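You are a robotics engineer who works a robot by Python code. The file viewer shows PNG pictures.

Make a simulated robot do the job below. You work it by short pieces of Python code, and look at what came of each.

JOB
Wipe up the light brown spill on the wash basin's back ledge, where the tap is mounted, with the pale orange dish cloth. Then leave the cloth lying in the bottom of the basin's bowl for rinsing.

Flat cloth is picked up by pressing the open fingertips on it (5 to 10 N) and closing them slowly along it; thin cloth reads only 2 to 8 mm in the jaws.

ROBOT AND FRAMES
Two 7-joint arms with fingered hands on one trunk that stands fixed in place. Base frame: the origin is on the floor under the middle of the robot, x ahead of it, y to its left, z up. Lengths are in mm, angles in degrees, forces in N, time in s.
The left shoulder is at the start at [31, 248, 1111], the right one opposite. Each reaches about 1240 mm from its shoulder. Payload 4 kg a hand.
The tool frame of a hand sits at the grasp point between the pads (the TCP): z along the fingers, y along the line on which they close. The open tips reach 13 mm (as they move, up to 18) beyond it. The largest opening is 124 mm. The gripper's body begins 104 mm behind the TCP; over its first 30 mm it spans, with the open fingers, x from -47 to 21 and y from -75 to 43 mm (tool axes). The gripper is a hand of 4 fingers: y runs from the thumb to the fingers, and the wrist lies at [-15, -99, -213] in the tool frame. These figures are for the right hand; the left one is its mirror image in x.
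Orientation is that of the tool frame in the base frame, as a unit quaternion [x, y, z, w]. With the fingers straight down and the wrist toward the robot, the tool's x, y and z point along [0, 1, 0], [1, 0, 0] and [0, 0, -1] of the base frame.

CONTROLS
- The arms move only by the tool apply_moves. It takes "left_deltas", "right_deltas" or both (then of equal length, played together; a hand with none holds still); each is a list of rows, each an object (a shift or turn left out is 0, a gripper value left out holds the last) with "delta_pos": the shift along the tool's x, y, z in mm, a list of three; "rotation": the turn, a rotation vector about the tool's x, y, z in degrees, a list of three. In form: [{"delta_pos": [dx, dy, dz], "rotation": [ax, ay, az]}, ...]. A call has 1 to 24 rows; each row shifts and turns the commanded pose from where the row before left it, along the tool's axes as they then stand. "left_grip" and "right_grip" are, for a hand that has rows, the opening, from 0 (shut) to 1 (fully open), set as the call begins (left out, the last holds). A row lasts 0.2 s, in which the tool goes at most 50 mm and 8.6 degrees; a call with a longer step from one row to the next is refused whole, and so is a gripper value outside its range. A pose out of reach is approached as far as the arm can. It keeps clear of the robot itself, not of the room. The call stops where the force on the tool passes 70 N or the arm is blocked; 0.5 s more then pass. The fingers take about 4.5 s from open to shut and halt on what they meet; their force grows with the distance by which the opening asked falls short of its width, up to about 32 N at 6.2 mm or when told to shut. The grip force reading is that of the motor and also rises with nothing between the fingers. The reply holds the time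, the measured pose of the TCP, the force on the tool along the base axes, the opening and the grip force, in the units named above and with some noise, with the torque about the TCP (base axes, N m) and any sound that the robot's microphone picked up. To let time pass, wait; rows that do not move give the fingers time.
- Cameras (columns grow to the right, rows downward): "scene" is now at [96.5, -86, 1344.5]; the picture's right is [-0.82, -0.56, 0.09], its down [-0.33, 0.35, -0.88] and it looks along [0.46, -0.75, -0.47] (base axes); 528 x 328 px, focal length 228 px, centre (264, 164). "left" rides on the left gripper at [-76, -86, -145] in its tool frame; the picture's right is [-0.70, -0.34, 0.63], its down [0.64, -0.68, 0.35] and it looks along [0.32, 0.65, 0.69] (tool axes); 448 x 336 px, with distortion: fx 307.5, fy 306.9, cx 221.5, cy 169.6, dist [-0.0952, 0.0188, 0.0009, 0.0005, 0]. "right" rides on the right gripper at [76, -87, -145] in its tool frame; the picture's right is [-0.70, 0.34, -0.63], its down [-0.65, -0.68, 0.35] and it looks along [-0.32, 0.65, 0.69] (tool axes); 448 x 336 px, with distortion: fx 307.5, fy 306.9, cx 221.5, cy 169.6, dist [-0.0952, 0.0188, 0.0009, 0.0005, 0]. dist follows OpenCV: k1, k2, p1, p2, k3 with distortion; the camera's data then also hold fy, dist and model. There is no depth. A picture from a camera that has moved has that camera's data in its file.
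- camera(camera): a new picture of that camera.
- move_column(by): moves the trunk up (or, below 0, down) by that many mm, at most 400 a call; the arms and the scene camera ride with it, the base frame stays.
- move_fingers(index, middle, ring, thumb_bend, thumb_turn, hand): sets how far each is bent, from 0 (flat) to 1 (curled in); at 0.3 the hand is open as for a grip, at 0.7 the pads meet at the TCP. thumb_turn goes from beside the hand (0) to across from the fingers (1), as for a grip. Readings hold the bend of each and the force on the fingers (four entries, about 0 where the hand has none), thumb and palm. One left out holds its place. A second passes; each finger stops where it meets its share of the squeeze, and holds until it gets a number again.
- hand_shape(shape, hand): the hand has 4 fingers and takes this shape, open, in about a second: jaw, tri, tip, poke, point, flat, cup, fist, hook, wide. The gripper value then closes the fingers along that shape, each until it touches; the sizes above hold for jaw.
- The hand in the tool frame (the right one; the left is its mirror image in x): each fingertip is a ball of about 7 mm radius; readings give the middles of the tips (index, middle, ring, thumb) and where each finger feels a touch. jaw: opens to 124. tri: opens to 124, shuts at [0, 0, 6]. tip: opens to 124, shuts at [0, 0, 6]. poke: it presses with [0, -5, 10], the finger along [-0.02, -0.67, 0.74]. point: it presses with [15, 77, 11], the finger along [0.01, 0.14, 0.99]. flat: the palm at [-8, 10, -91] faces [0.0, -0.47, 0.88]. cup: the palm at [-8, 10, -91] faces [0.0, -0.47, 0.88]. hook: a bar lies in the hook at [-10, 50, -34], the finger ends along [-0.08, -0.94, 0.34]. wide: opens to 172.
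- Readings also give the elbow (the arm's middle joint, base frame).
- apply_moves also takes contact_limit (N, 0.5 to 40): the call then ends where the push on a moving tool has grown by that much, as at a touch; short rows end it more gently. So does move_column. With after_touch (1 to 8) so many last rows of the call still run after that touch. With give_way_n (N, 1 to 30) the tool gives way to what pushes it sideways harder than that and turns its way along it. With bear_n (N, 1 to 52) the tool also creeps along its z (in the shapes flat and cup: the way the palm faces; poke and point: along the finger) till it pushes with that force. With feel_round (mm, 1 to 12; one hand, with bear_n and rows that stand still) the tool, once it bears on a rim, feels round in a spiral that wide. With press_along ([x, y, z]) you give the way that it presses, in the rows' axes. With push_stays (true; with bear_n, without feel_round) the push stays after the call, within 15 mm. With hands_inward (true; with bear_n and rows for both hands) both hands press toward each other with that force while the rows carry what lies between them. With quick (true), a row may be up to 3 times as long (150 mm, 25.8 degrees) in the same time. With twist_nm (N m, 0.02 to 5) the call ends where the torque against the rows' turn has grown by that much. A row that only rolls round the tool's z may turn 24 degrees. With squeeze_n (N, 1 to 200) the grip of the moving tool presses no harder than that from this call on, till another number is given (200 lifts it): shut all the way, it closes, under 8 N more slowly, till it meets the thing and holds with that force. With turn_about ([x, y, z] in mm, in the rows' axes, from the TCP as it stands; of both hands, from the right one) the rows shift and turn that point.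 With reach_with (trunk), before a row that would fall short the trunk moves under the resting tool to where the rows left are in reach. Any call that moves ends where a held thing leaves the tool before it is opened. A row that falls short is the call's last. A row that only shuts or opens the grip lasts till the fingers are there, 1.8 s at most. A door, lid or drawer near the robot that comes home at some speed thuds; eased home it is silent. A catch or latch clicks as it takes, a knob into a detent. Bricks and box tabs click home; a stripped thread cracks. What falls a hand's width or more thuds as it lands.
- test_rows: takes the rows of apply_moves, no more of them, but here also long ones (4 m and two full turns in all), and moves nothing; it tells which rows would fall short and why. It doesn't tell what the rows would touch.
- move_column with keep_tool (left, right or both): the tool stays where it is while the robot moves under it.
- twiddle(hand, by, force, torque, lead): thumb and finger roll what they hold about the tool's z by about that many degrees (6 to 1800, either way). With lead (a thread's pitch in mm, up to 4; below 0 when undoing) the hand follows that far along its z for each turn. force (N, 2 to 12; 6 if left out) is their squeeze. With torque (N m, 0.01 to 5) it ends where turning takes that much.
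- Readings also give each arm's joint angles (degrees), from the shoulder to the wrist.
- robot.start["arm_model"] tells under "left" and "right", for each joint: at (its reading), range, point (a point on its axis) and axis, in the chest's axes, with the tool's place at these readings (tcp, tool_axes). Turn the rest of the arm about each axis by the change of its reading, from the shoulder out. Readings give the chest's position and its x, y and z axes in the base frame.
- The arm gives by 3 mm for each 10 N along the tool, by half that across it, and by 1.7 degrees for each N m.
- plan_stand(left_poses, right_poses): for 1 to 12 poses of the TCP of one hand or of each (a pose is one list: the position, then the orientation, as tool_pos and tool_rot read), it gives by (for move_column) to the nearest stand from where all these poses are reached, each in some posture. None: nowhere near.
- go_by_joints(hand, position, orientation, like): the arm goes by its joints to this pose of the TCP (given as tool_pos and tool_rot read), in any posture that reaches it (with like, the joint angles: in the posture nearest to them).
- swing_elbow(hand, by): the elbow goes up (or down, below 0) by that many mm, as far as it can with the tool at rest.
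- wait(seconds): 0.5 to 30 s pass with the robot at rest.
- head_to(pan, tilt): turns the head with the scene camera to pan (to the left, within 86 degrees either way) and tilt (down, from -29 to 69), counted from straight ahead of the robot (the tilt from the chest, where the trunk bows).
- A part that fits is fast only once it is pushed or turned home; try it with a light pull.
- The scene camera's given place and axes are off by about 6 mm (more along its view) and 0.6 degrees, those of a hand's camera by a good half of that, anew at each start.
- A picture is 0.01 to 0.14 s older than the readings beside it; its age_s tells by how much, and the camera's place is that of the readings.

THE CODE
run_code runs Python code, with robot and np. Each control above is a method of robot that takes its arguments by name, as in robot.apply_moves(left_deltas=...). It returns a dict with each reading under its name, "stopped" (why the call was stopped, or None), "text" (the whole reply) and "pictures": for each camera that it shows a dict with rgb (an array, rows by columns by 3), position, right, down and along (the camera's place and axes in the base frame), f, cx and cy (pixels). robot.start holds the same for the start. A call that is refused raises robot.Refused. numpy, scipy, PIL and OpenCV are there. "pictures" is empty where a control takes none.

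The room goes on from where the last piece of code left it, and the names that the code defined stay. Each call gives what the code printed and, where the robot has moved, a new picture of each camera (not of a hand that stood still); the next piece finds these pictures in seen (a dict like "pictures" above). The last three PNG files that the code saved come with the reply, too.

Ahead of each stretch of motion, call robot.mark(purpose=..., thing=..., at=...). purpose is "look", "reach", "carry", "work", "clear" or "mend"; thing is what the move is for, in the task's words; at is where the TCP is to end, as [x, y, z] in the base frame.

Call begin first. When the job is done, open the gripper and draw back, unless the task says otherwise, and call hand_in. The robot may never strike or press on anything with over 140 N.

Request:
begin()

```text
The code runs in /workdir/runs/start0.
clock: 0.0
left_tool_pos: [704.0, -81.1, 1238.0]
left_tool_rot: [0.707, 0.707, -0.001, 0.0]
left_force: [0.0, -0.5, 0.2]
left_moment: [0.07, -0.01, 0.0]
left_grip_width: 123.6
left_finger_force: 0.1
left_shape: jaw
left_bend: [0.3, 0.3, 0.3, 0.3, 0.98]
left_finger forces: [0.0, 0.0, 0.0, 0.0, 0.0, 0.0]
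left_fingertips: [[-7.5, 69.2, 5.4], [8.7, 68.2, 5.4], [25.5, 70.0, -0.2], [-0.3, -68.5, 0.4]]
left_joint angles: [114.3, 18.1, -73.2, 94.4, 72.7, -101.5, 72.0]
left_elbow: [508.6, 378.3, 1278.0]
right_tool_pos: [475.1, -628.5, 1317.4]
right_tool_rot: [0.706, 0.708, 0.0, -0.001]
right_force: [0.4, -0.3, -0.1]
right_moment: [0.01, 0.02, 0.01]
right_grip_width: 124.0
right_finger_force: 0.1
right_shape: jaw
right_bend: [0.3, 0.3, 0.3, 0.3, 0.98]
right_finger forces: [0.1, 0.1, 0.0, 0.0, 0.1, 0.1]
right_fingertips: [[8.5, 69.5, 5.6], [-8.3, 69.1, 5.6], [-26.3, 69.7, 0.1], [-0.2, -69.0, 1.1]]
right_joint angles: [83.9, 77.3, -17.2, 104.8, 86.1, -115.9, 20.0]
right_elbow: [157.8, -752.3, 1117.8]
trunk travel left (down, up): [-272.0, 206.0]
chest position: [-3.2, -4.8, 1113.8]
chest axes: [[0.9943, 0.0006, -0.107], [-0.0002, 1.0, 0.0039], [0.107, -0.0039, 0.9942]]
head pan, tilt: [-55.9, 24.8]
at 0 s; pictures: scene, right, left
```

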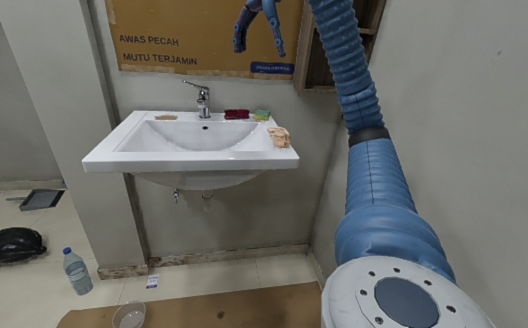

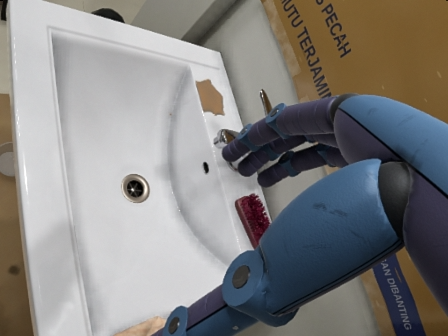

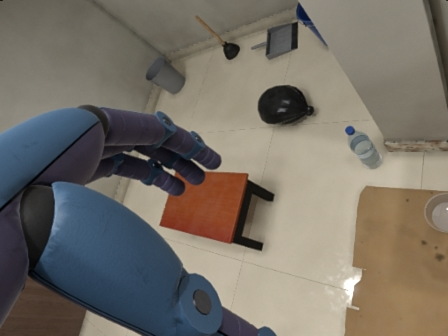

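```python
import pprint
from PIL import Image
s=robot.start
for k,v in s.items():
    if k not in('pictures','text'): print(k, v)
for k,p in s['pictures'].items():
    print(k,{a:b for a,b in p.items() if a!='rgb'})
def save(p,name,box=None,sc=3):
    im=Image.fromarray(np.asarray(p['rgb']).astype(np.uint8))
    if box: im=im.crop(box)
    im=im.resize((int(im.width*sc),int(im.height*sc)),Image.BICUBIC); im.save(name)
save(s['pictures']['scene'],'a.png',(70,60,320,220),6)
save(s['pictures']['right'],'b.png',None,3)
```

```text
stopped None
clock 0.0
left_tool_pos [704.0, -81.1, 1238.0]
left_tool_rot [0.707, 0.707, -0.001, 0.0]
left_force [0.0, -0.5, 0.2]
left_moment [0.07, -0.01, 0.0]
left_grip_width 123.6
left_finger_force 0.1
left_shape jaw
left_bend [0.3, 0.3, 0.3, 0.3, 0.98]
left_finger forces [0.0, 0.0, 0.0, 0.0, 0.0, 0.0]
left_fingertips [[-7.5, 69.2, 5.4], [8.7, 68.2, 5.4], [25.5, 70.0, -0.2], [-0.3, -68.5, 0.4]]
left_joint angles [114.3, 18.1, -73.2, 94.4, 72.7, -101.5, 72.0]
left_elbow [508.6, 378.3, 1278.0]
right_tool_pos [475.1, -628.5, 1317.4]
right_tool_rot [0.706, 0.708, 0.0, -0.001]
right_force [0.4, -0.3, -0.1]
right_moment [0.01, 0.02, 0.01]
right_grip_width 124.0
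right_finger_force 0.1
right_shape jaw
right_bend [0.3, 0.3, 0.3, 0.3, 0.98]
right_finger forces [0.1, 0.1, 0.0, 0.0, 0.1, 0.1]
right_fingertips [[8.5, 69.5, 5.6], [-8.3, 69.1, 5.6], [-26.3, 69.7, 0.1], [-0.2, -69.0, 1.1]]
right_joint angles [83.9, 77.3, -17.2, 104.8, 86.1, -115.9, 20.0]
right_elbow [157.8, -752.3, 1117.8]
trunk travel left (down, up) [-272.0, 206.0]
chest position [-3.2, -4.8, 1113.8]
chest axes [[0.9943, 0.0006, -0.107], [-0.0002, 1.0, 0.0039], [0.107, -0.0039, 0.9942]]
head pan, tilt [-55.9, 24.8]
arm_model {'left': {'at': [114.26, 18.13, -73.21, 94.45, 72.7, -101.45, 72.04], 'range': [[-66.0, 170.0], [-23.0, 147.0], [-147.0, 147.0], [2.0, 144.0], [-164.0, 164.0], [-115.0, 115.0], [-172.0, 172.0]], 'point': [[35.0, 167.1, 1.0], [35.0, 252.4, 0.7], [170.0, 301.2, 62.0], [490.3, 381.6, 219.3], [535.0, 247.6, 289.8], [562.2, -55.9, 406.7], [600.0, -56.2, 366.7]], 'axis': [[-0.0004, -1.0, 0.0039], [-0.4148, 0.0037, 0.9099], [-0.8648, -0.3124, -0.393], [0.4788, -0.2779, -0.8328], [-0.0834, 0.9299, -0.3583], [-0.692, -0.3127, -0.6507], [-0.6863, 0.0052, 0.7273]], 'slides': [False, False, False, False, False, False, False], 'tcp': [684.2, -72.3, 205.8], 'tool_axes': [[0.0002, 1.0, -0.007], [0.9939, 0.0006, 0.1104], [0.1104, -0.007, -0.9939]]}, 'right': {'at': [83.86, 77.27, -17.16, 104.76, 86.14, -115.87, 20.02], 'range': [[-66.0, 170.0], [-23.0, 147.0], [-147.0, 147.0], [2.0, 144.0], [-164.0, 164.0], [-115.0, 115.0], [-172.0, 172.0]], 'point': [[34.9, -158.4, 2.3], [34.8, -243.7, 2.6], [69.0, -395.9, -0.3], [162.6, -748.5, 26.5], [222.5, -734.0, 171.9], [325.6, -631.3, 464.0], [363.3, -631.6, 424.0]], 'axis': [[-0.0004, -1.0, 0.0039], [-0.1026, -0.0038, -0.9947], [0.2187, -0.9756, -0.0188], [-0.8969, -0.2086, 0.3899], [0.3159, 0.3148, 0.8951], [0.2484, -0.9379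, 0.2422], [0.6861, -0.0061, -0.7275]], 'slides': [False, False, False, False, False, False, False], 'tcp': [447.5, -617.9, 262.9], 'tool_axes': [[0.0007, 1.0, -0.0078], [0.9939, 0.0002, 0.1101], [0.1101, -0.0078, -0.9939]]}}
scene {'position': array([  96.5,  -86. , 1344.5]), 'right': array([-0.8233, -0.561 ,  0.0864]), 'down': array([-0.3312,  0.3511, -0.8758]), 'along': array([ 0.461 , -0.7497, -0.4748]), 'f': 227.7, 'cx': 264.0, 'cy': 164.0, 'age_s': 0.094}
right {'position': array([ 388.7, -551.9, 1463.6]), 'right': array([ 0.339 , -0.6961,  0.6329]), 'down': array([-0.6815, -0.6455, -0.3449]), 'along': array([ 0.6486, -0.3143, -0.6932]), 'f': 307.5, 'cx': 221.5, 'cy': 169.6, 'fy': 306.9, 'dist': array([-0.0952,  0.0188,  0.0009,  0.0005,  0.    ]), 'model': 'radial', 'age_s': 0.1}
left {'position': array([ 618.4, -158.8, 1383.9]), 'right': array([-0.3364, -0.6961, -0.6342]), 'down': array([-0.6833,  0.6439, -0.3443]), 'along': array([ 0.6481,  0.3176, -0.6923]), 'f': 307.5, 'cx': 221.5, 'cy': 169.6, 'fy': 306.9, 'dist': array([-0.0952,  0.0188,  0.0009,  0.0005,  0.    ]), 'model': 'radial', 'age_s': 0.099}
at 0 s; pictures: a.png, b.png
```

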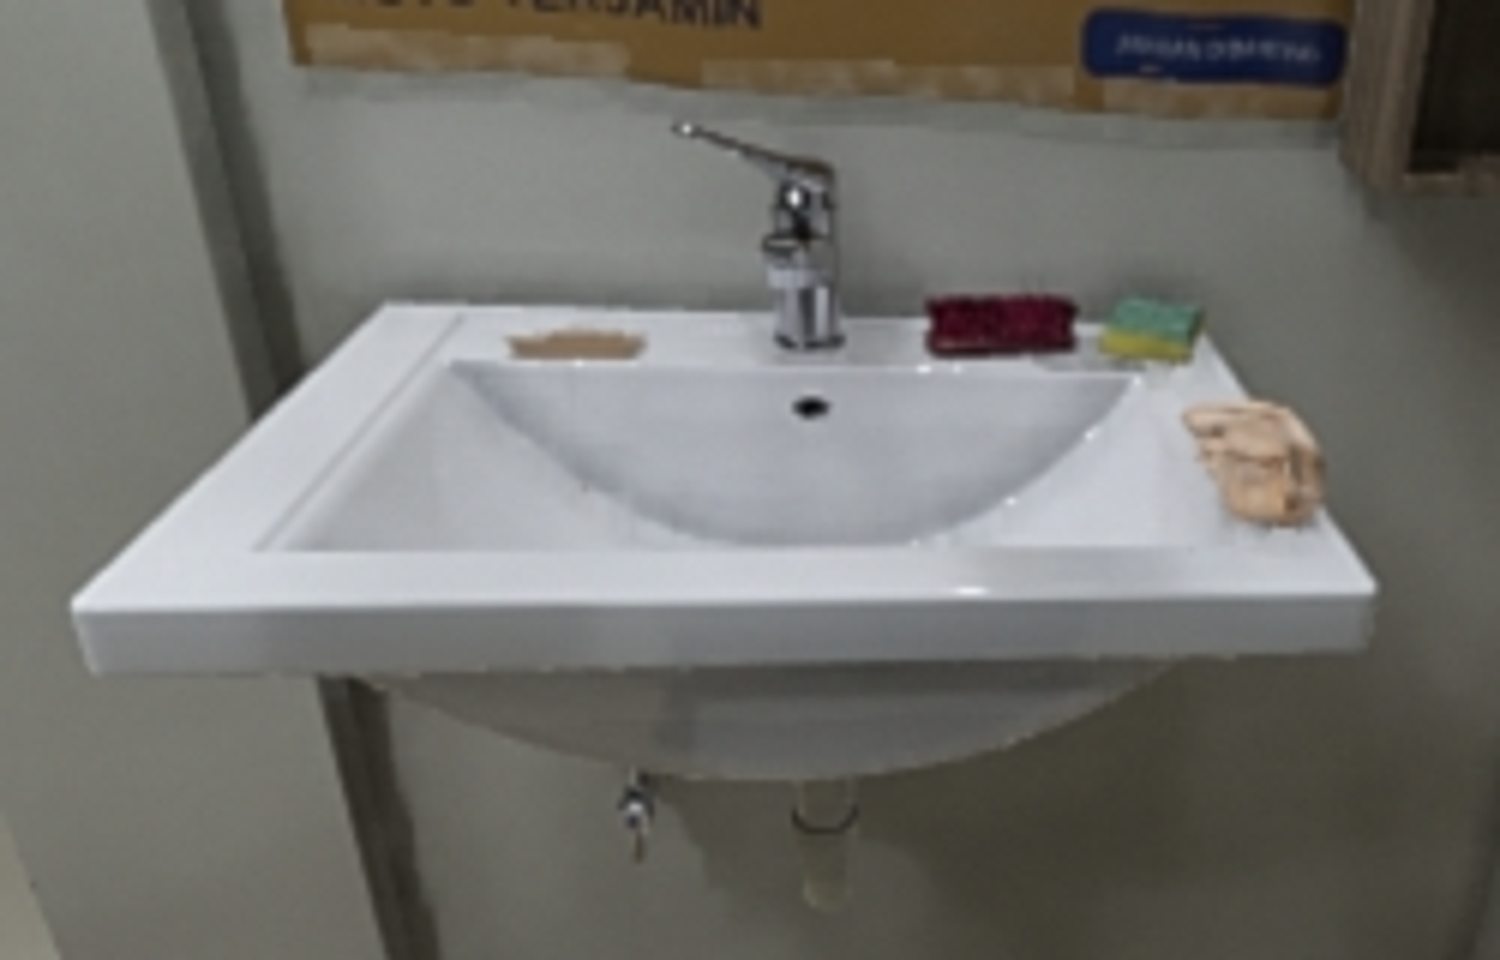

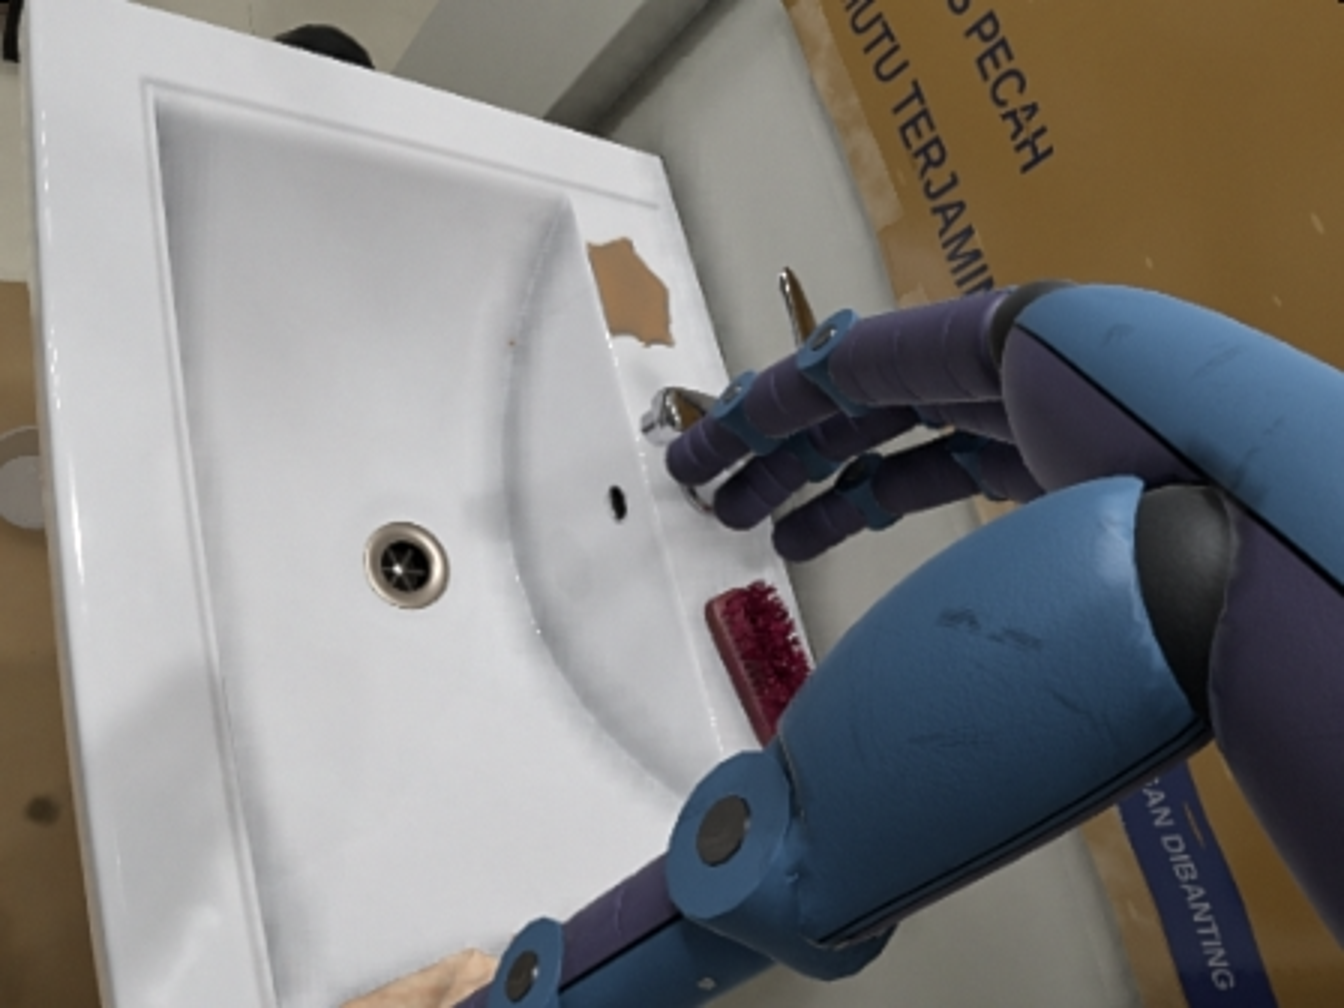

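```python
import cv2
from scipy.spatial.transform import Rotation as Rot
np.set_printoptions(precision=1,suppress=True)
def ray(p,u,v):
    if 'dist' in p:
        K=np.array([[p['f'],0,p['cx']],[0,p['fy'],p['cy']],[0,0,1.]])
        x,y=cv2.undistortPoints(np.array([[[u,v]]],float),K,np.array(p['dist'],float))[0,0]
    else: x,y=(u-p['cx'])/p['f'],(v-p['cy'])/p['f']
    d=x*np.array(p['right'])+y*np.array(p['down'])+np.array(p['along'])
    return np.array(p['position'],float),d/np.linalg.norm(d)
def tri(*rs):
    A=np.zeros((3,3));b=np.zeros(3)
    for o,d in rs:
        M=np.eye(3)-np.outer(d,d);A+=M;b+=M@o
    X=np.linalg.solve(A,b)
    return X,[round(float(np.linalg.norm(np.cross(X-o,d))),1) for o,d in rs]
def onz(r,z):
    o,d=r;return o+d*(z-o[2])/d[2]
def proj(p,X):
    X=np.atleast_2d(X)-p['position']
    c=np.stack([X@p['right'],X@p['down'],X@p['along']],1)
    x=c[:,0]/c[:,2];y=c[:,1]/c[:,2]
    if 'dist' in p:
        k1,k2,p1,p2,k3=p['dist'];r2=x*x+y*y;q=1+k1*r2+k2*r2*r2
        x,y=x*q+2*p1*x*y+p2*(r2+2*x*x),y*q+p1*(r2+2*y*y)+2*p2*x*y
    return np.stack([p['cx']+p['f']*x,p['cy']+p.get('fy',p['f'])*y],1)
S0=s['pictures']['scene'];R0=s['pictures']['right'];L0=s['pictures']['left']
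sa=lambda x,y:ray(S0,70+x/6-.5,60+y/6-.5)
rb=lambda x,y:ray(R0,x/3-.5,y/3-.5)
for n,a,b in [('backleft',(385,303),(660,156)),('bowl BL',(450,362),(570,198)),('overflow',(811,406),(617,502)),('spill FL',(514,358),(587,243)),('spill FR',(636,358),(611,335)),('spill BR',(648,337),(675,346)),('lever tip',(680,128),(785,270)),('drop',(586,487),(512,343)),('groove back',(463,315),(657,207)),('spout',(783,275),(652,425)),('brush FL',(928,352),(708,615))]:
    print(n,*tri(sa(*a),rb(*b)))
```

```text
backleft [1098.5 -595.3 1028.5] [2.5, 2.5]
bowl BL [ 970.5 -564.5 1024. ] [0.9, 0.9]
overflow [ 798.9 -724.8 1000.2] [2.3, 2.3]
spill FL [ 944.5 -595.1 1026.3] [1.5, 1.5]
spill FR [ 886.2 -648.5 1029.5] [1.9, 1.9]
spill BR [ 936.8 -696.2 1022.7] [1.8, 1.8]
lever tip [ 861.8 -679.1 1181.8] [0.4, 0.4]
drop [ 898.  -606.9  942.6] [2.2, 2.2]
groove back [1041.5 -619.7 1028.5] [2.3, 2.3]
spout [ 770.1 -680.9 1105.2] [3.3, 3.3]
brush FL [ 756.6 -806.4 1031.4] [7.6, 7.6]
at 0 s; pictures: none, as the robot has not moved
```

```python
for n,a in [('BL',(385,303)),('FL',(73,603)),('FR',(1377,587)),('BR',(1200,328)),('bowlFL',(285,549)),('bowlBR',(1140,378)),('cloth tl',(1186,410)),('cloth fl',(1230,512)),('cloth f',(1290,525)),('cloth r',(1322,480)),('cloth tr',(1270,402)),('tapbase',(810,350))]:
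    print(n,onz(sa(*a),1028))
for n,a in [('BL',(660,156)),('edge',(65,0)),('front',(35,30)),('front2',(108,1000)),('bowlFL',(157,98)),('cloth',(490,952)),('cloth',(350,1003)),('back',(730,380)),('back',(810,660))]:
    print(n,onz(rb(*a),1028))
def ortho(p,z,O,ex,ey,xr,yr,sc=2):
    xs=np.arange(xr[0],xr[1],1/sc);ys=np.arange(yr[1],yr[0],-1/sc)
    X,Y=np.meshgrid(xs,ys)
    P=np.array([O[0],O[1],z])+X.reshape(-1,1)*ex+Y.reshape(-1,1)*ey
    uv=proj(p,P).astype(np.float32)
    im=cv2.remap(np.asarray(p['rgb']).astype(np.uint8),uv[:,0].reshape(X.shape),uv[:,1].reshape(X.shape),cv2.INTER_CUBIC)
    im=np.ascontiguousarray(im)
    st=50 if sc<4 else 20
    ov=im.copy()
    for x in range(int(np.ceil(xr[0]/st))*st,int(xr[1]),st):
        c=int((x-xr[0])*sc);cv2.line(ov,(c,0),(c,im.shape[0]),(0,200,0),1);cv2.putText(ov,str(x),(c+2,12),0,.45,(255,0,0),1)
    for y in range(int(np.ceil(yr[0]/st))*st,int(yr[1]),st):
        r=int((yr[1]-y)*sc);cv2.line(ov,(0,r),(im.shape[1],r),(0,200,0),1);cv2.putText(ov,str(y),(2,r-2),0,.45,(255,0,0),1)
    return cv2.addWeighted(im,.4,ov,.6,0)
save(S0,'a.png',None,3)
save(S0,'b.png',(250,100,310,170),14)
```

```text
BL [1107.1 -597.8 1028. ]
FL [ 770.7 -269.6 1028. ]
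FR [ 346.4 -700.5 1028. ]
BR [  674.9 -1032.1  1028. ]
bowlFL [ 762.6 -354.4 1028. ]
bowlBR [ 633.5 -887.6 1028. ]
cloth tl [ 571.6 -855.5 1028. ]
cloth fl [ 455.9 -727.7 1028. ]
cloth f [ 420.9 -737.2 1028. ]
cloth r [ 440.7 -812.6 1028. ]
cloth tr [ 539.4 -916.  1028. ]
tapbase [ 832.1 -753.3 1028. ]
BL [1095.2 -596.4 1028. ]
edge [ 771.3 -290.8 1028. ]
front [ 741.6 -299.1 1028. ]
front2 [ 404.1 -629.6 1028. ]
bowlFL [ 763.7 -360.8 1028. ]
cloth [ 497.9 -770.6 1028. ]
cloth [ 447.3 -718.7 1028. ]
back [ 946.7 -748.6 1028. ]
back [ 784.2 -906.1 1028. ]
at 0 s; pictures: a.png, b.png
```

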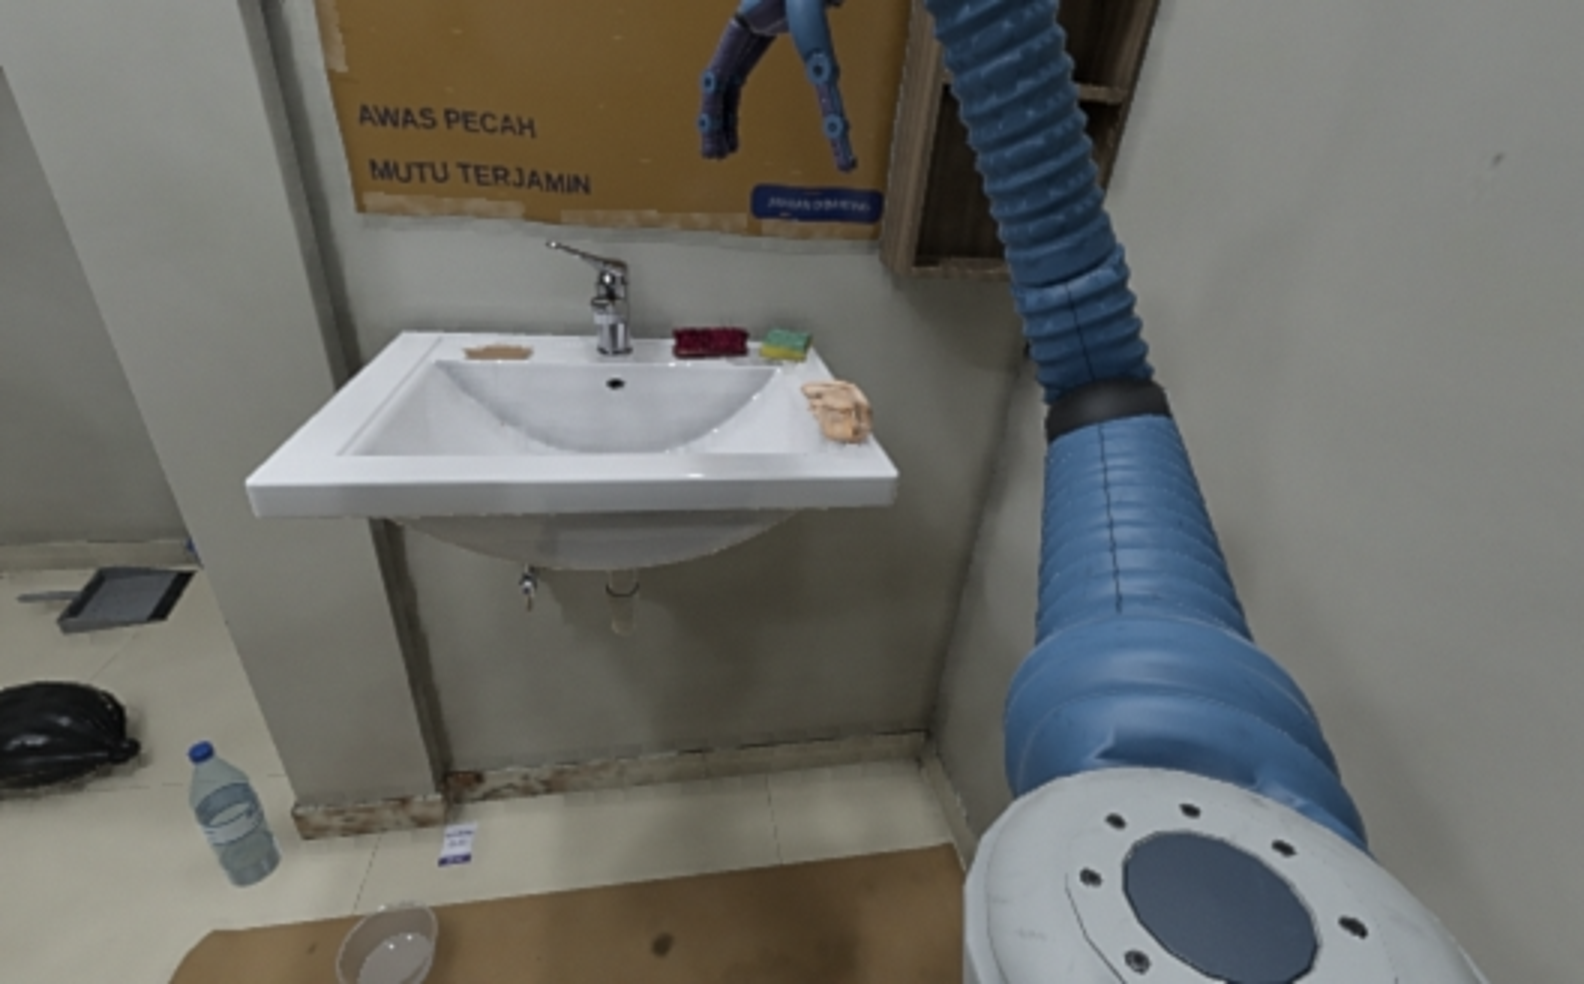

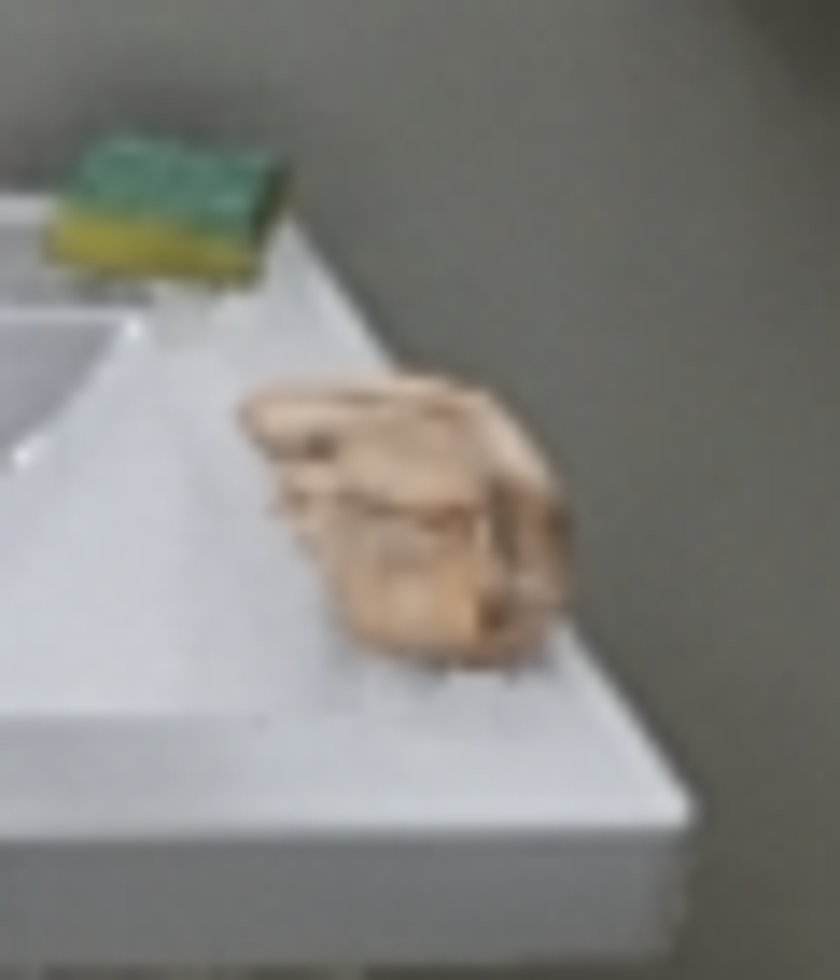

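```python
ex=np.array([-1,-1,0])/2**.5; ey=np.array([1,-1,0])/2**.5; ez=np.array([0,0,1.])
O=np.array([556,-482,0.])
B=np.stack([ex,ey,ez],1)
toB=lambda P:(np.array(P,float)-O)@B
toW=lambda q:O+B@np.array(q,float)
Image.fromarray(ortho(S0,1027,O,ex,ey,(-350,400),(-50,520))).save('a.png')
Image.fromarray(ortho(R0,1025,O,ex,ey,(-350,400),(-50,520))).save('b.png')
s3=lambda x,y:ray(S0,x/3-.5,y/3-.5)
for n,a in [('corner floor',(922,757)),('wall floor left',(450,800)),('pillar fr',(443,825)),('pillar fl',(300,840)),('right wall',(965,870))]:
    print(n,toB(onz(s3(*a),0)))
def onY(r,Y):
    o,d=r; return toB(o+d*(Y-toB(o)[1])/(d@ey))
print('shelf back-left-bottom',onY(s3(880,258),462))
z=onY(s3(880,258),462)[2]
print('shelf front-left-bottom',toB(onz(s3(897,277),z)))
for n in ['right_tool_pos','left_tool_pos','right_elbow']: print(n,toB(s[n]))
print('shoulders',toB([31,-248,1111]),toB([31,248,1111]))
for n,P in [('lever tip',[861.8,-679.1,1181.8]),('spout',[770.1,-680.9,1105.2]),('tapbase',[832.1,-753.3,1028])]: print(n,toB(P))
print('drain',[toB(onz(rb(405,565),z)) for z in (880,900,920)])
```

```text
corner floor [691.3 467.3   0. ]
wall floor left [-389.5  476.5    0. ]
pillar fr [-389.3  416.3    0. ]
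pillar fl [-654.   416.1    0. ]
right wall [680.1 176.1   0. ]
shelf back-left-bottom [ 400.5  462.  1171.6]
shelf front-left-bottom [ 380.1  316.4 1171.6]
right_tool_pos [ 160.8   46.4 1317.4]
left_tool_pos [-388.1 -178.8 1238. ]
right_elbow [ 472.7  -90.4 1117.8]
shoulders [ 205.8 -536.7 1111. ] [-145.  -887.4 1111. ]
lever tip [ -76.9  355.6 1181.8]
spout [ -10.7  292.  1105.2]
tapbase [  -3.4  387.1 1028. ]
drain [array([  3.1, 238.2, 880. ]), array([  8.7, 227.6, 900. ]), array([ 14.4, 217.1, 920. ])]
at 0 s; pictures: a.png, b.png
```

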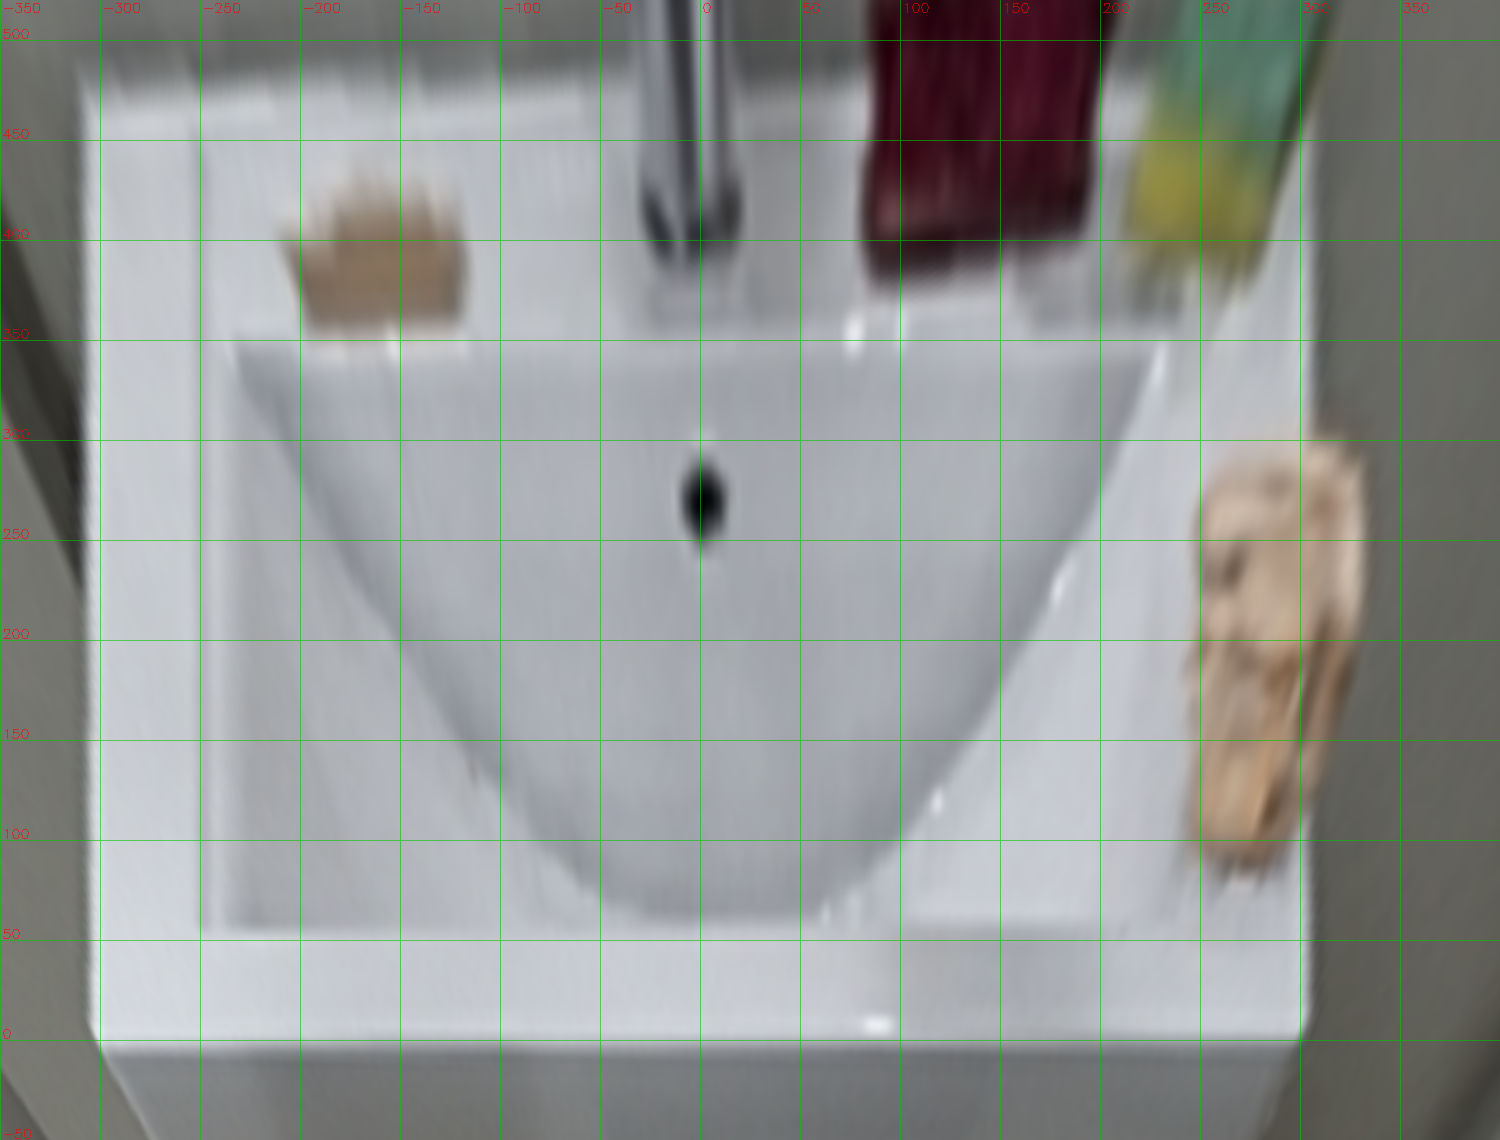

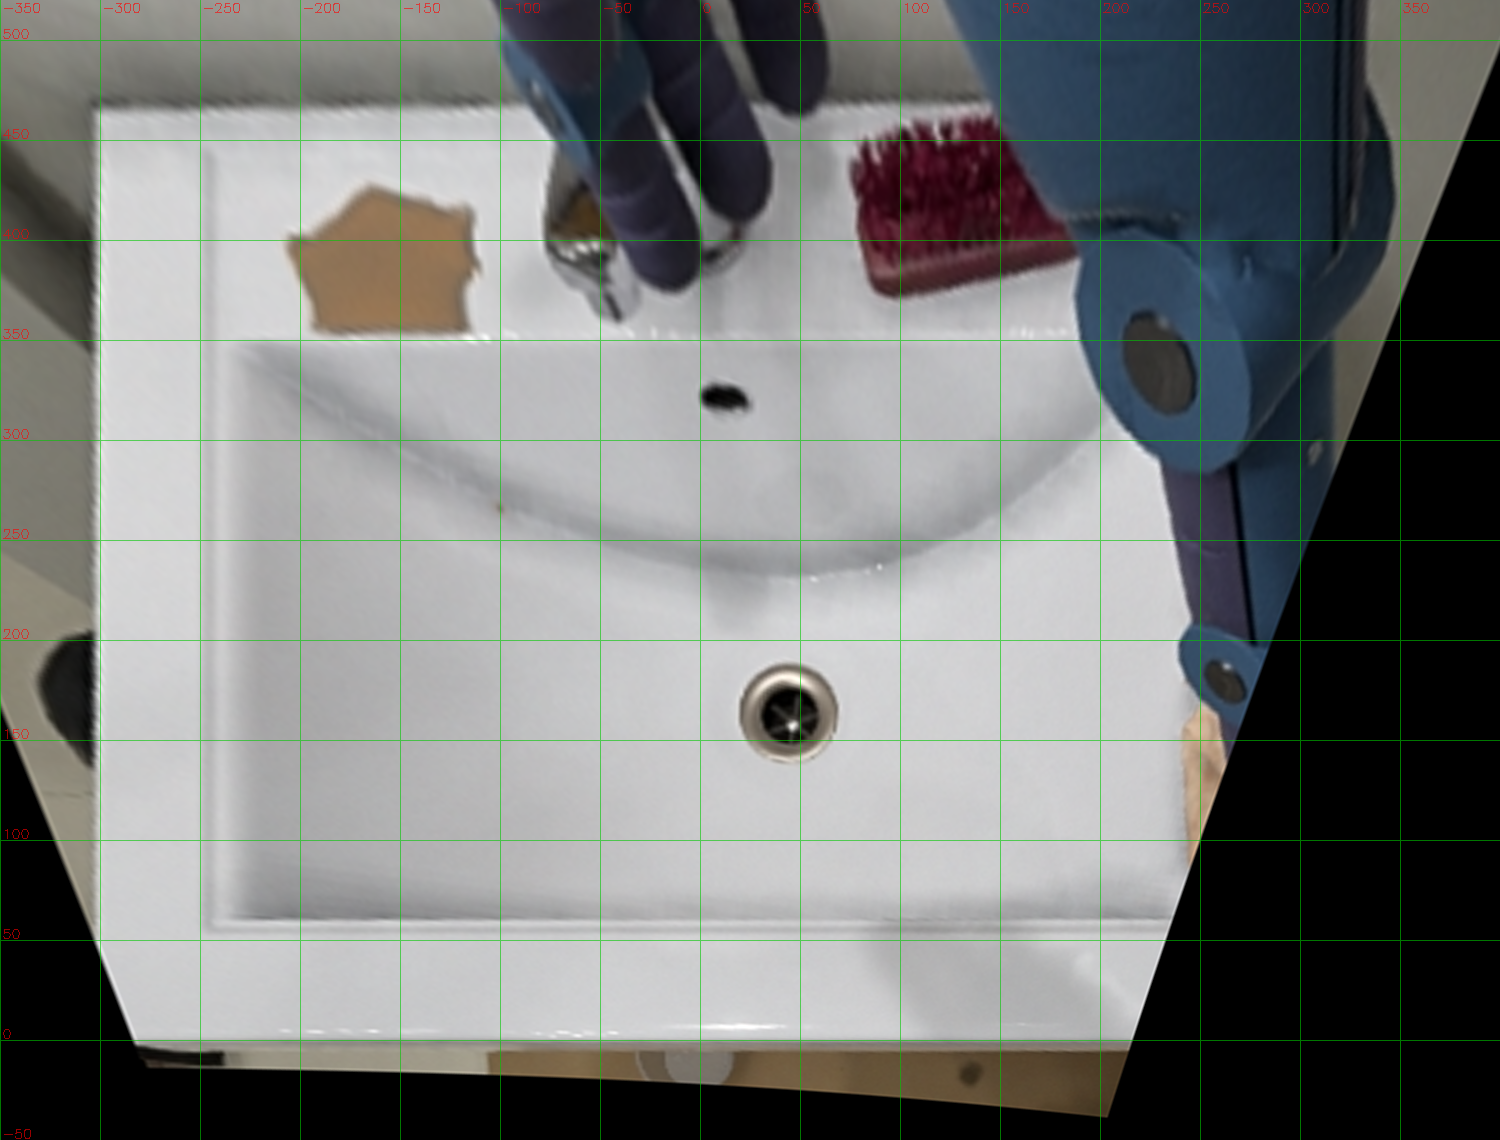

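```python
def ori(yaw,lean=0,pitch=0):
    # yaw: tool y turned left from the wall direction; lean: top of hand toward +tool x; pitch: top of hand toward -tool y
    R=np.stack([-ex,ey,-ez],1)
    R=Rot.from_euler('z',yaw,degrees=True).as_matrix()@R
    return Rot.from_matrix(R)*Rot.from_euler('y',-lean,degrees=True)*Rot.from_euler('x',-pitch,degrees=True)
print(ori(0,15,0).apply([0,0,-100])@B, ori(0,0,15).apply([0,0,-100])@B, ori(45).as_quat().round(3).tolist())
def pose(q,R): return list(map(float,toW(q)))+list(map(float,R.as_quat()))
def rows_from(P,R,poses):
    rows=[]
    for P1,R1 in poses:
        rows.append({'delta_pos':R.inv().apply(P1-P).tolist(),'rotation':(R.inv()*R1).as_rotvec(degrees=True).tolist()});P,R=P1,R1
    return rows
def line(P,R,P1,R1,step=35,ang=7,ease=True):
    rv=(R.inv()*R1).as_rotvec()
    n=max(np.linalg.norm(P1-P)/step,np.degrees(np.linalg.norm(rv))/ang)
    n=int(np.ceil(n*(1.25 if ease else 1)));n=max(n,1)
    t=np.arange(1,n+1)/n
    if ease: t=.5*t+.5*(3*t*t-2*t**3)
    return [(P+(P1-P)*a,R*Rot.from_rotvec(rv*a)) for a in t]
last=s
cur=lambda:(np.array(last['right_tool_pos'],float),Rot.from_quat(last['right_tool_rot']))
P,R=cur()
ws=[((273,150,1150),ori(90,10)),((273,150,1042),ori(90,10)),((273,150,1130),ori(90,10)),((-170,250,1110),ori(0,10)),((-170,435,1042),ori(0,10)),((-210,435,1042),ori(0,10)),((-150,360,1042),ori(0,10)),((-150,230,1080),ori(0,10)),((0,200,920),ori(0,0))]
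print(robot.plan_stand(right_poses=[pose(*w) for w in ws]))
r=robot.test_rows(right_deltas=rows_from(P,R,[(toW(q),Rr) for q,Rr in ws]));print(r['text'])
```

```text
[-25.9   0.   96.6] [  0.  -25.9  96.6] [0.707, 0.707, 0.0, 0.0]
{'stopped': None, 'text': 'by: None', 'by': None, 'pictures': {}}
every row is in reach
right fingertips at the last pose, as now bent (base frame): [[751.0, -667.0, 918.0], [739.0, -679.0, 918.0], [728.0, -691.0, 923.0], [648.0, -574.0, 922.0]]
at 0 s; pictures: scene
```

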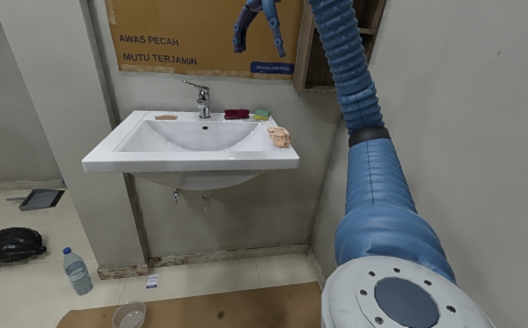

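```python
from scipy.optimize import least_squares
for w in ws: print(w[0],robot.plan_stand(right_poses=[pose(*w)])['by'])
M=s['arm_model']['right']
def fk(q,rd=None,dz=0):
    rd=rd or last
    Rm=np.eye(3);t=np.zeros(3);pts=[]
    for i in range(7):
        p=np.array(M['point'][i]);a=np.array(M['axis'][i])
        pts.append(Rm@p+t)
        Ri=Rot.from_rotvec(a/np.linalg.norm(a)*np.radians(q[i]-M['at'][i])).as_matrix()
        t=t+Rm@(p-Ri@p);Rm=Rm@Ri
    C=np.array(rd['chest axes']).T;c=np.array(rd['chest position'])+[0,0,dz]
    return C@(Rm@M['tcp']+t)+c, C@Rm@np.array(M['tool_axes']).T,[C@p+c for p in pts]
a=fk(M['at']);print(a)
lo,hi=np.array(M['range']).T
def ik(Pt,Rt,q0,dz=0,elz=None):
    def f(q):
        p,Rm,pts=fk(q,dz=dz)
        e=[*(p-Pt),*(Rot.from_matrix(Rm)*Rt.inv()).as_rotvec(degrees=True)*3,*(q-q0)*.01]
        if elz is not None:e.append((pts[3][2]-elz)*.03)
        return e
    r=least_squares(f,np.clip(q0,lo+.1,hi-.1),bounds=(lo,hi))
    return r.x,np.linalg.norm(r.fun[:6])
```

```text
(273, 150, 1150) 0.0
(273, 150, 1042) 0.0
(273, 150, 1130) 0.0
(-170, 250, 1110) 0.0
(-170, 435, 1042) None
(-210, 435, 1042) None
(-150, 360, 1042) 0.0
(-150, 230, 1080) 0.0
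(0, 200, 920) 0.0
(array([ 470. , -623.5, 1324.9]), array([[-0.,  1.,  0.],
       [ 1.,  0., -0.],
       [-0.,  0., -1.]]), [array([  31.8, -163.2, 1111.7]), array([  31.7, -248.5, 1111.7]), array([  65.5, -400.7, 1104.6]), array([ 161.5, -753.3, 1119.8]), array([ 236.6, -739.3, 1258. ]), array([ 370.3, -637.7, 1537.8]), array([ 403.5, -637.8, 1494. ])])
at 0 s; pictures: scene
```

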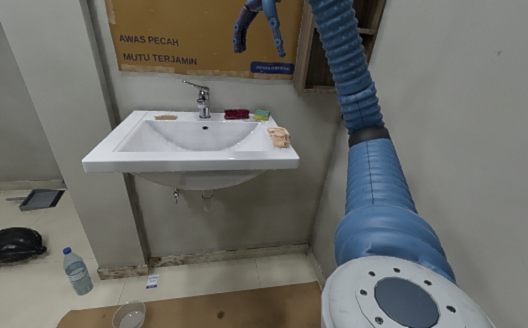

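```python
q=np.array(M['at'])
for w in ws:
    q,e=ik(toW(w[0]),w[1],q);pts=fk(q)[2]
    print(w[0],q,round(e,1),'elbow',toB(pts[3]),'wrist',toB(pts[5]))
for yaw in (-20,0,15,30):
  for lean,pitch in ((0,0),(10,0),(10,15),(0,15)):
    R_=ori(yaw,lean,pitch);Wr=toW((-170,435,1042))+R_.apply([-15,-99,-213])
    print(yaw,lean,pitch,round(np.linalg.norm(Wr-[31,-248,1111])),robot.plan_stand(right_poses=[pose((-170,435,1042),R_)])['by'])
```

```text
(273, 150, 1150) [ 85.5 101.9 -53.2  95.2 116.8 -84.5 -49. ] 0.0 elbow [ 621.3 -223.4 1147.5] wrist [ 372.1  127.8 1362.5]
(273, 150, 1042) [ 83.6 106.7 -65.4 100.1 119.1 -71.5 -55. ] 0.0 elbow [ 643.7 -256.1 1151.7] wrist [ 372.1  127.8 1254.5]
(273, 150, 1130) [ 85.8 103.  -56.1  96.3 117.2 -82.1 -50. ] 0.0 elbow [ 626.9 -230.9 1147.2] wrist [ 372.1  127.8 1342.5]
(-170, 250, 1110) [  99.1   50.6  -70.5   78.5   48.  -104.6   56.5] 0.0 elbow [ 222.6  -15.8 1144.2] wrist [-192.2  151.  1322.6]
(-170, 435, 1042) [ 99.3  37.9 -72.9  38.3  44.8 -82.1  39. ] 0.0 elbow [ 107.8  -25.1 1147.9] wrist [-192.2  336.  1254.6]
(-210, 435, 1042) [100.4  31.7 -73.3  29.4  44.3 -79.8  37.5] 0.0 elbow [  53.5  -39.4 1158.8] wrist [-232.2  336.  1254.6]
(-150, 360, 1042) [ 96.5  48.3 -72.5  62.4  46.1 -91.4  49. ] 0.0 elbow [ 201.1  -14.8 1126.9] wrist [-172.2  261.  1254.6]
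(-150, 230, 1080) [  97.    54.3  -71.    84.9   49.2 -104.6   60. ] 0.0 elbow [ 256.   -17.3 1130.1] wrist [-172.2  131.  1292.6]
(0, 200, 920) [ 84.8  77.9 -74.8 105.4  53.7 -83.3  72.7] 0.0 elbow [ 459.   -80.7 1093.7] wrist [  15.   101.  1133.2]
-20 0 0 970 None
-20 10 0 996 None
-20 10 15 952 0.0
-20 0 15 929 0.0
0 0 0 955 None
0 10 0 970 None
0 10 15 917 0.0
0 0 15 904 0.0
15 0 0 953 0.0
15 10 0 957 None
15 10 15 901 0.0
15 0 15 897 0.0
30 0 0 958 None
30 10 0 951 0.0
30 10 15 897 0.0
30 0 15 903 0.0
at 0 s; pictures: scene
```

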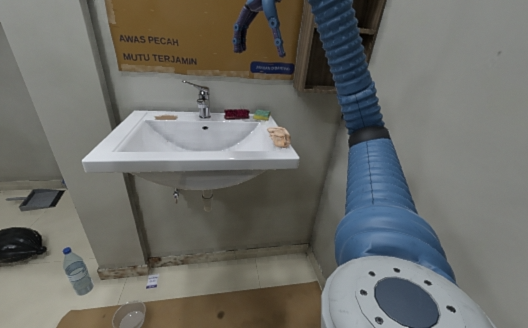

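```python
def show(r):
    global last
    last=r
    P,R=cur()
    print('stopped',r['stopped'],'t',r['clock'],'tcpB',toB(P),'elbowB',toB(r['right_elbow']))
    print(' axesB',(R.as_matrix().T@B).round(2).tolist())
    print(' F_B',np.array(r['right_force'])@B,'M',r['right_moment'],'w',r['right_grip_width'],'gf',r['right_finger_force'],r['right_finger forces'])
    print(' q',r['right_joint angles'],'tips',r['right_fingertips'],'chest',r['chest position'])
tq,tR=(255,150,1200),ori(72,4)
q,e=ik(toW(tq),tR,np.array(M['at']));print(q,toB(fk(q)[2][3]))
if toB(fk(q)[2][3])[0]<595:
    robot.mark(purpose='reach',thing='pale orange dish cloth',at=toW((273,150,1045)).tolist())
    P,R=cur()
    r=robot.apply_moves(right_deltas=rows_from(P,R,line(P,R,toW(tq),tR,30,6)),right_grip=0.8)
    show(r)
    save(r['pictures']['right'],'a.png',None,3)
```

```text
[ 81.   97.9 -42.   94.1 108.8 -88.1 -25.9] [ 599.3 -196.3 1150.1]
at 0 s; pictures: none, as the robot has not moved
```

```python
tq,tR=(250,155,1200),ori(70,4)
robot.mark(purpose='reach',thing='pale orange dish cloth',at=toW((273,150,1045)).tolist())
P,R=cur()
r=robot.apply_moves(right_deltas=rows_from(P,R,line(P,R,toW(tq),tR,30,6)),right_grip=0.85)
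show(r)
save(r['pictures']['right'],'a.png',None,3)
```

```text
stopped None t 2.7 tcpB [ 249.9  153.3 1203.3] elbowB [ 604.5 -203.4 1166.3]
 axesB [[-0.34, -0.94, -0.08], [-0.94, 0.34, 0.0], [0.03, 0.07, -1.0]]
 F_B [-0.7  0.4  0.4] M [0.01, -0.02, 0.0] w 104.5 gf 0.0 [0.1, 0.0, 0.0, 0.0, 0.0, 0.0]
 q [70.9, 99.1, -32.7, 94.7, 109.1, -86.4, -23.7] tips [[7.9, 60.2, 4.9], [-8.8, 60.4, 5.0], [-25.8, 60.6, 0.9], [0.3, -59.7, 3.7]] chest [-3.8, -4.3, 1113.0]
Traceback (most recent call last):
  File "code9", line 6, in <module>
    save(r['pictures']['right'],'a.png',None,3)
         ~~~~~~~~~~~~~^^^^^^^^^
KeyError: 'right'
at 3 s; pictures: scene, right
```

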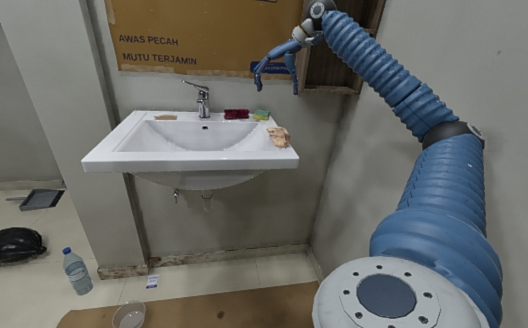

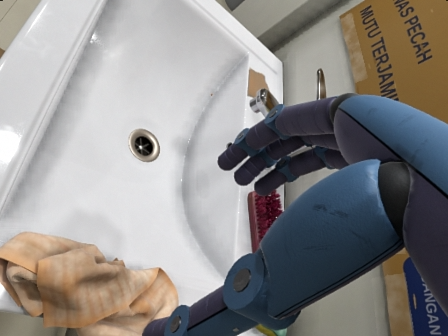

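```python
R1=seen['right'];S1=seen['scene']
save(R1,'a.png',None,3)
Image.fromarray(ortho(R1,1045,O,ex,ey,(180,360),(40,300),4)).save('b.png')
Image.fromarray(ortho(R1,1025,O,ex,ey,(-350,400),(-50,520))).save('c.png')
print(toB(R1['position']))
r1=lambda x,y:ray(R1,x/3-.5,y/3-.5)
X,e=tri(rb(405,565),ray(R1,143.5,145));print('drain',toB(X),e)
```

```text
[ 301.2   42.4 1342.4]
drain [  4.3 236.  884.9] [0.4, 0.4]
at 3 s; pictures: a.png, b.png, c.png
```

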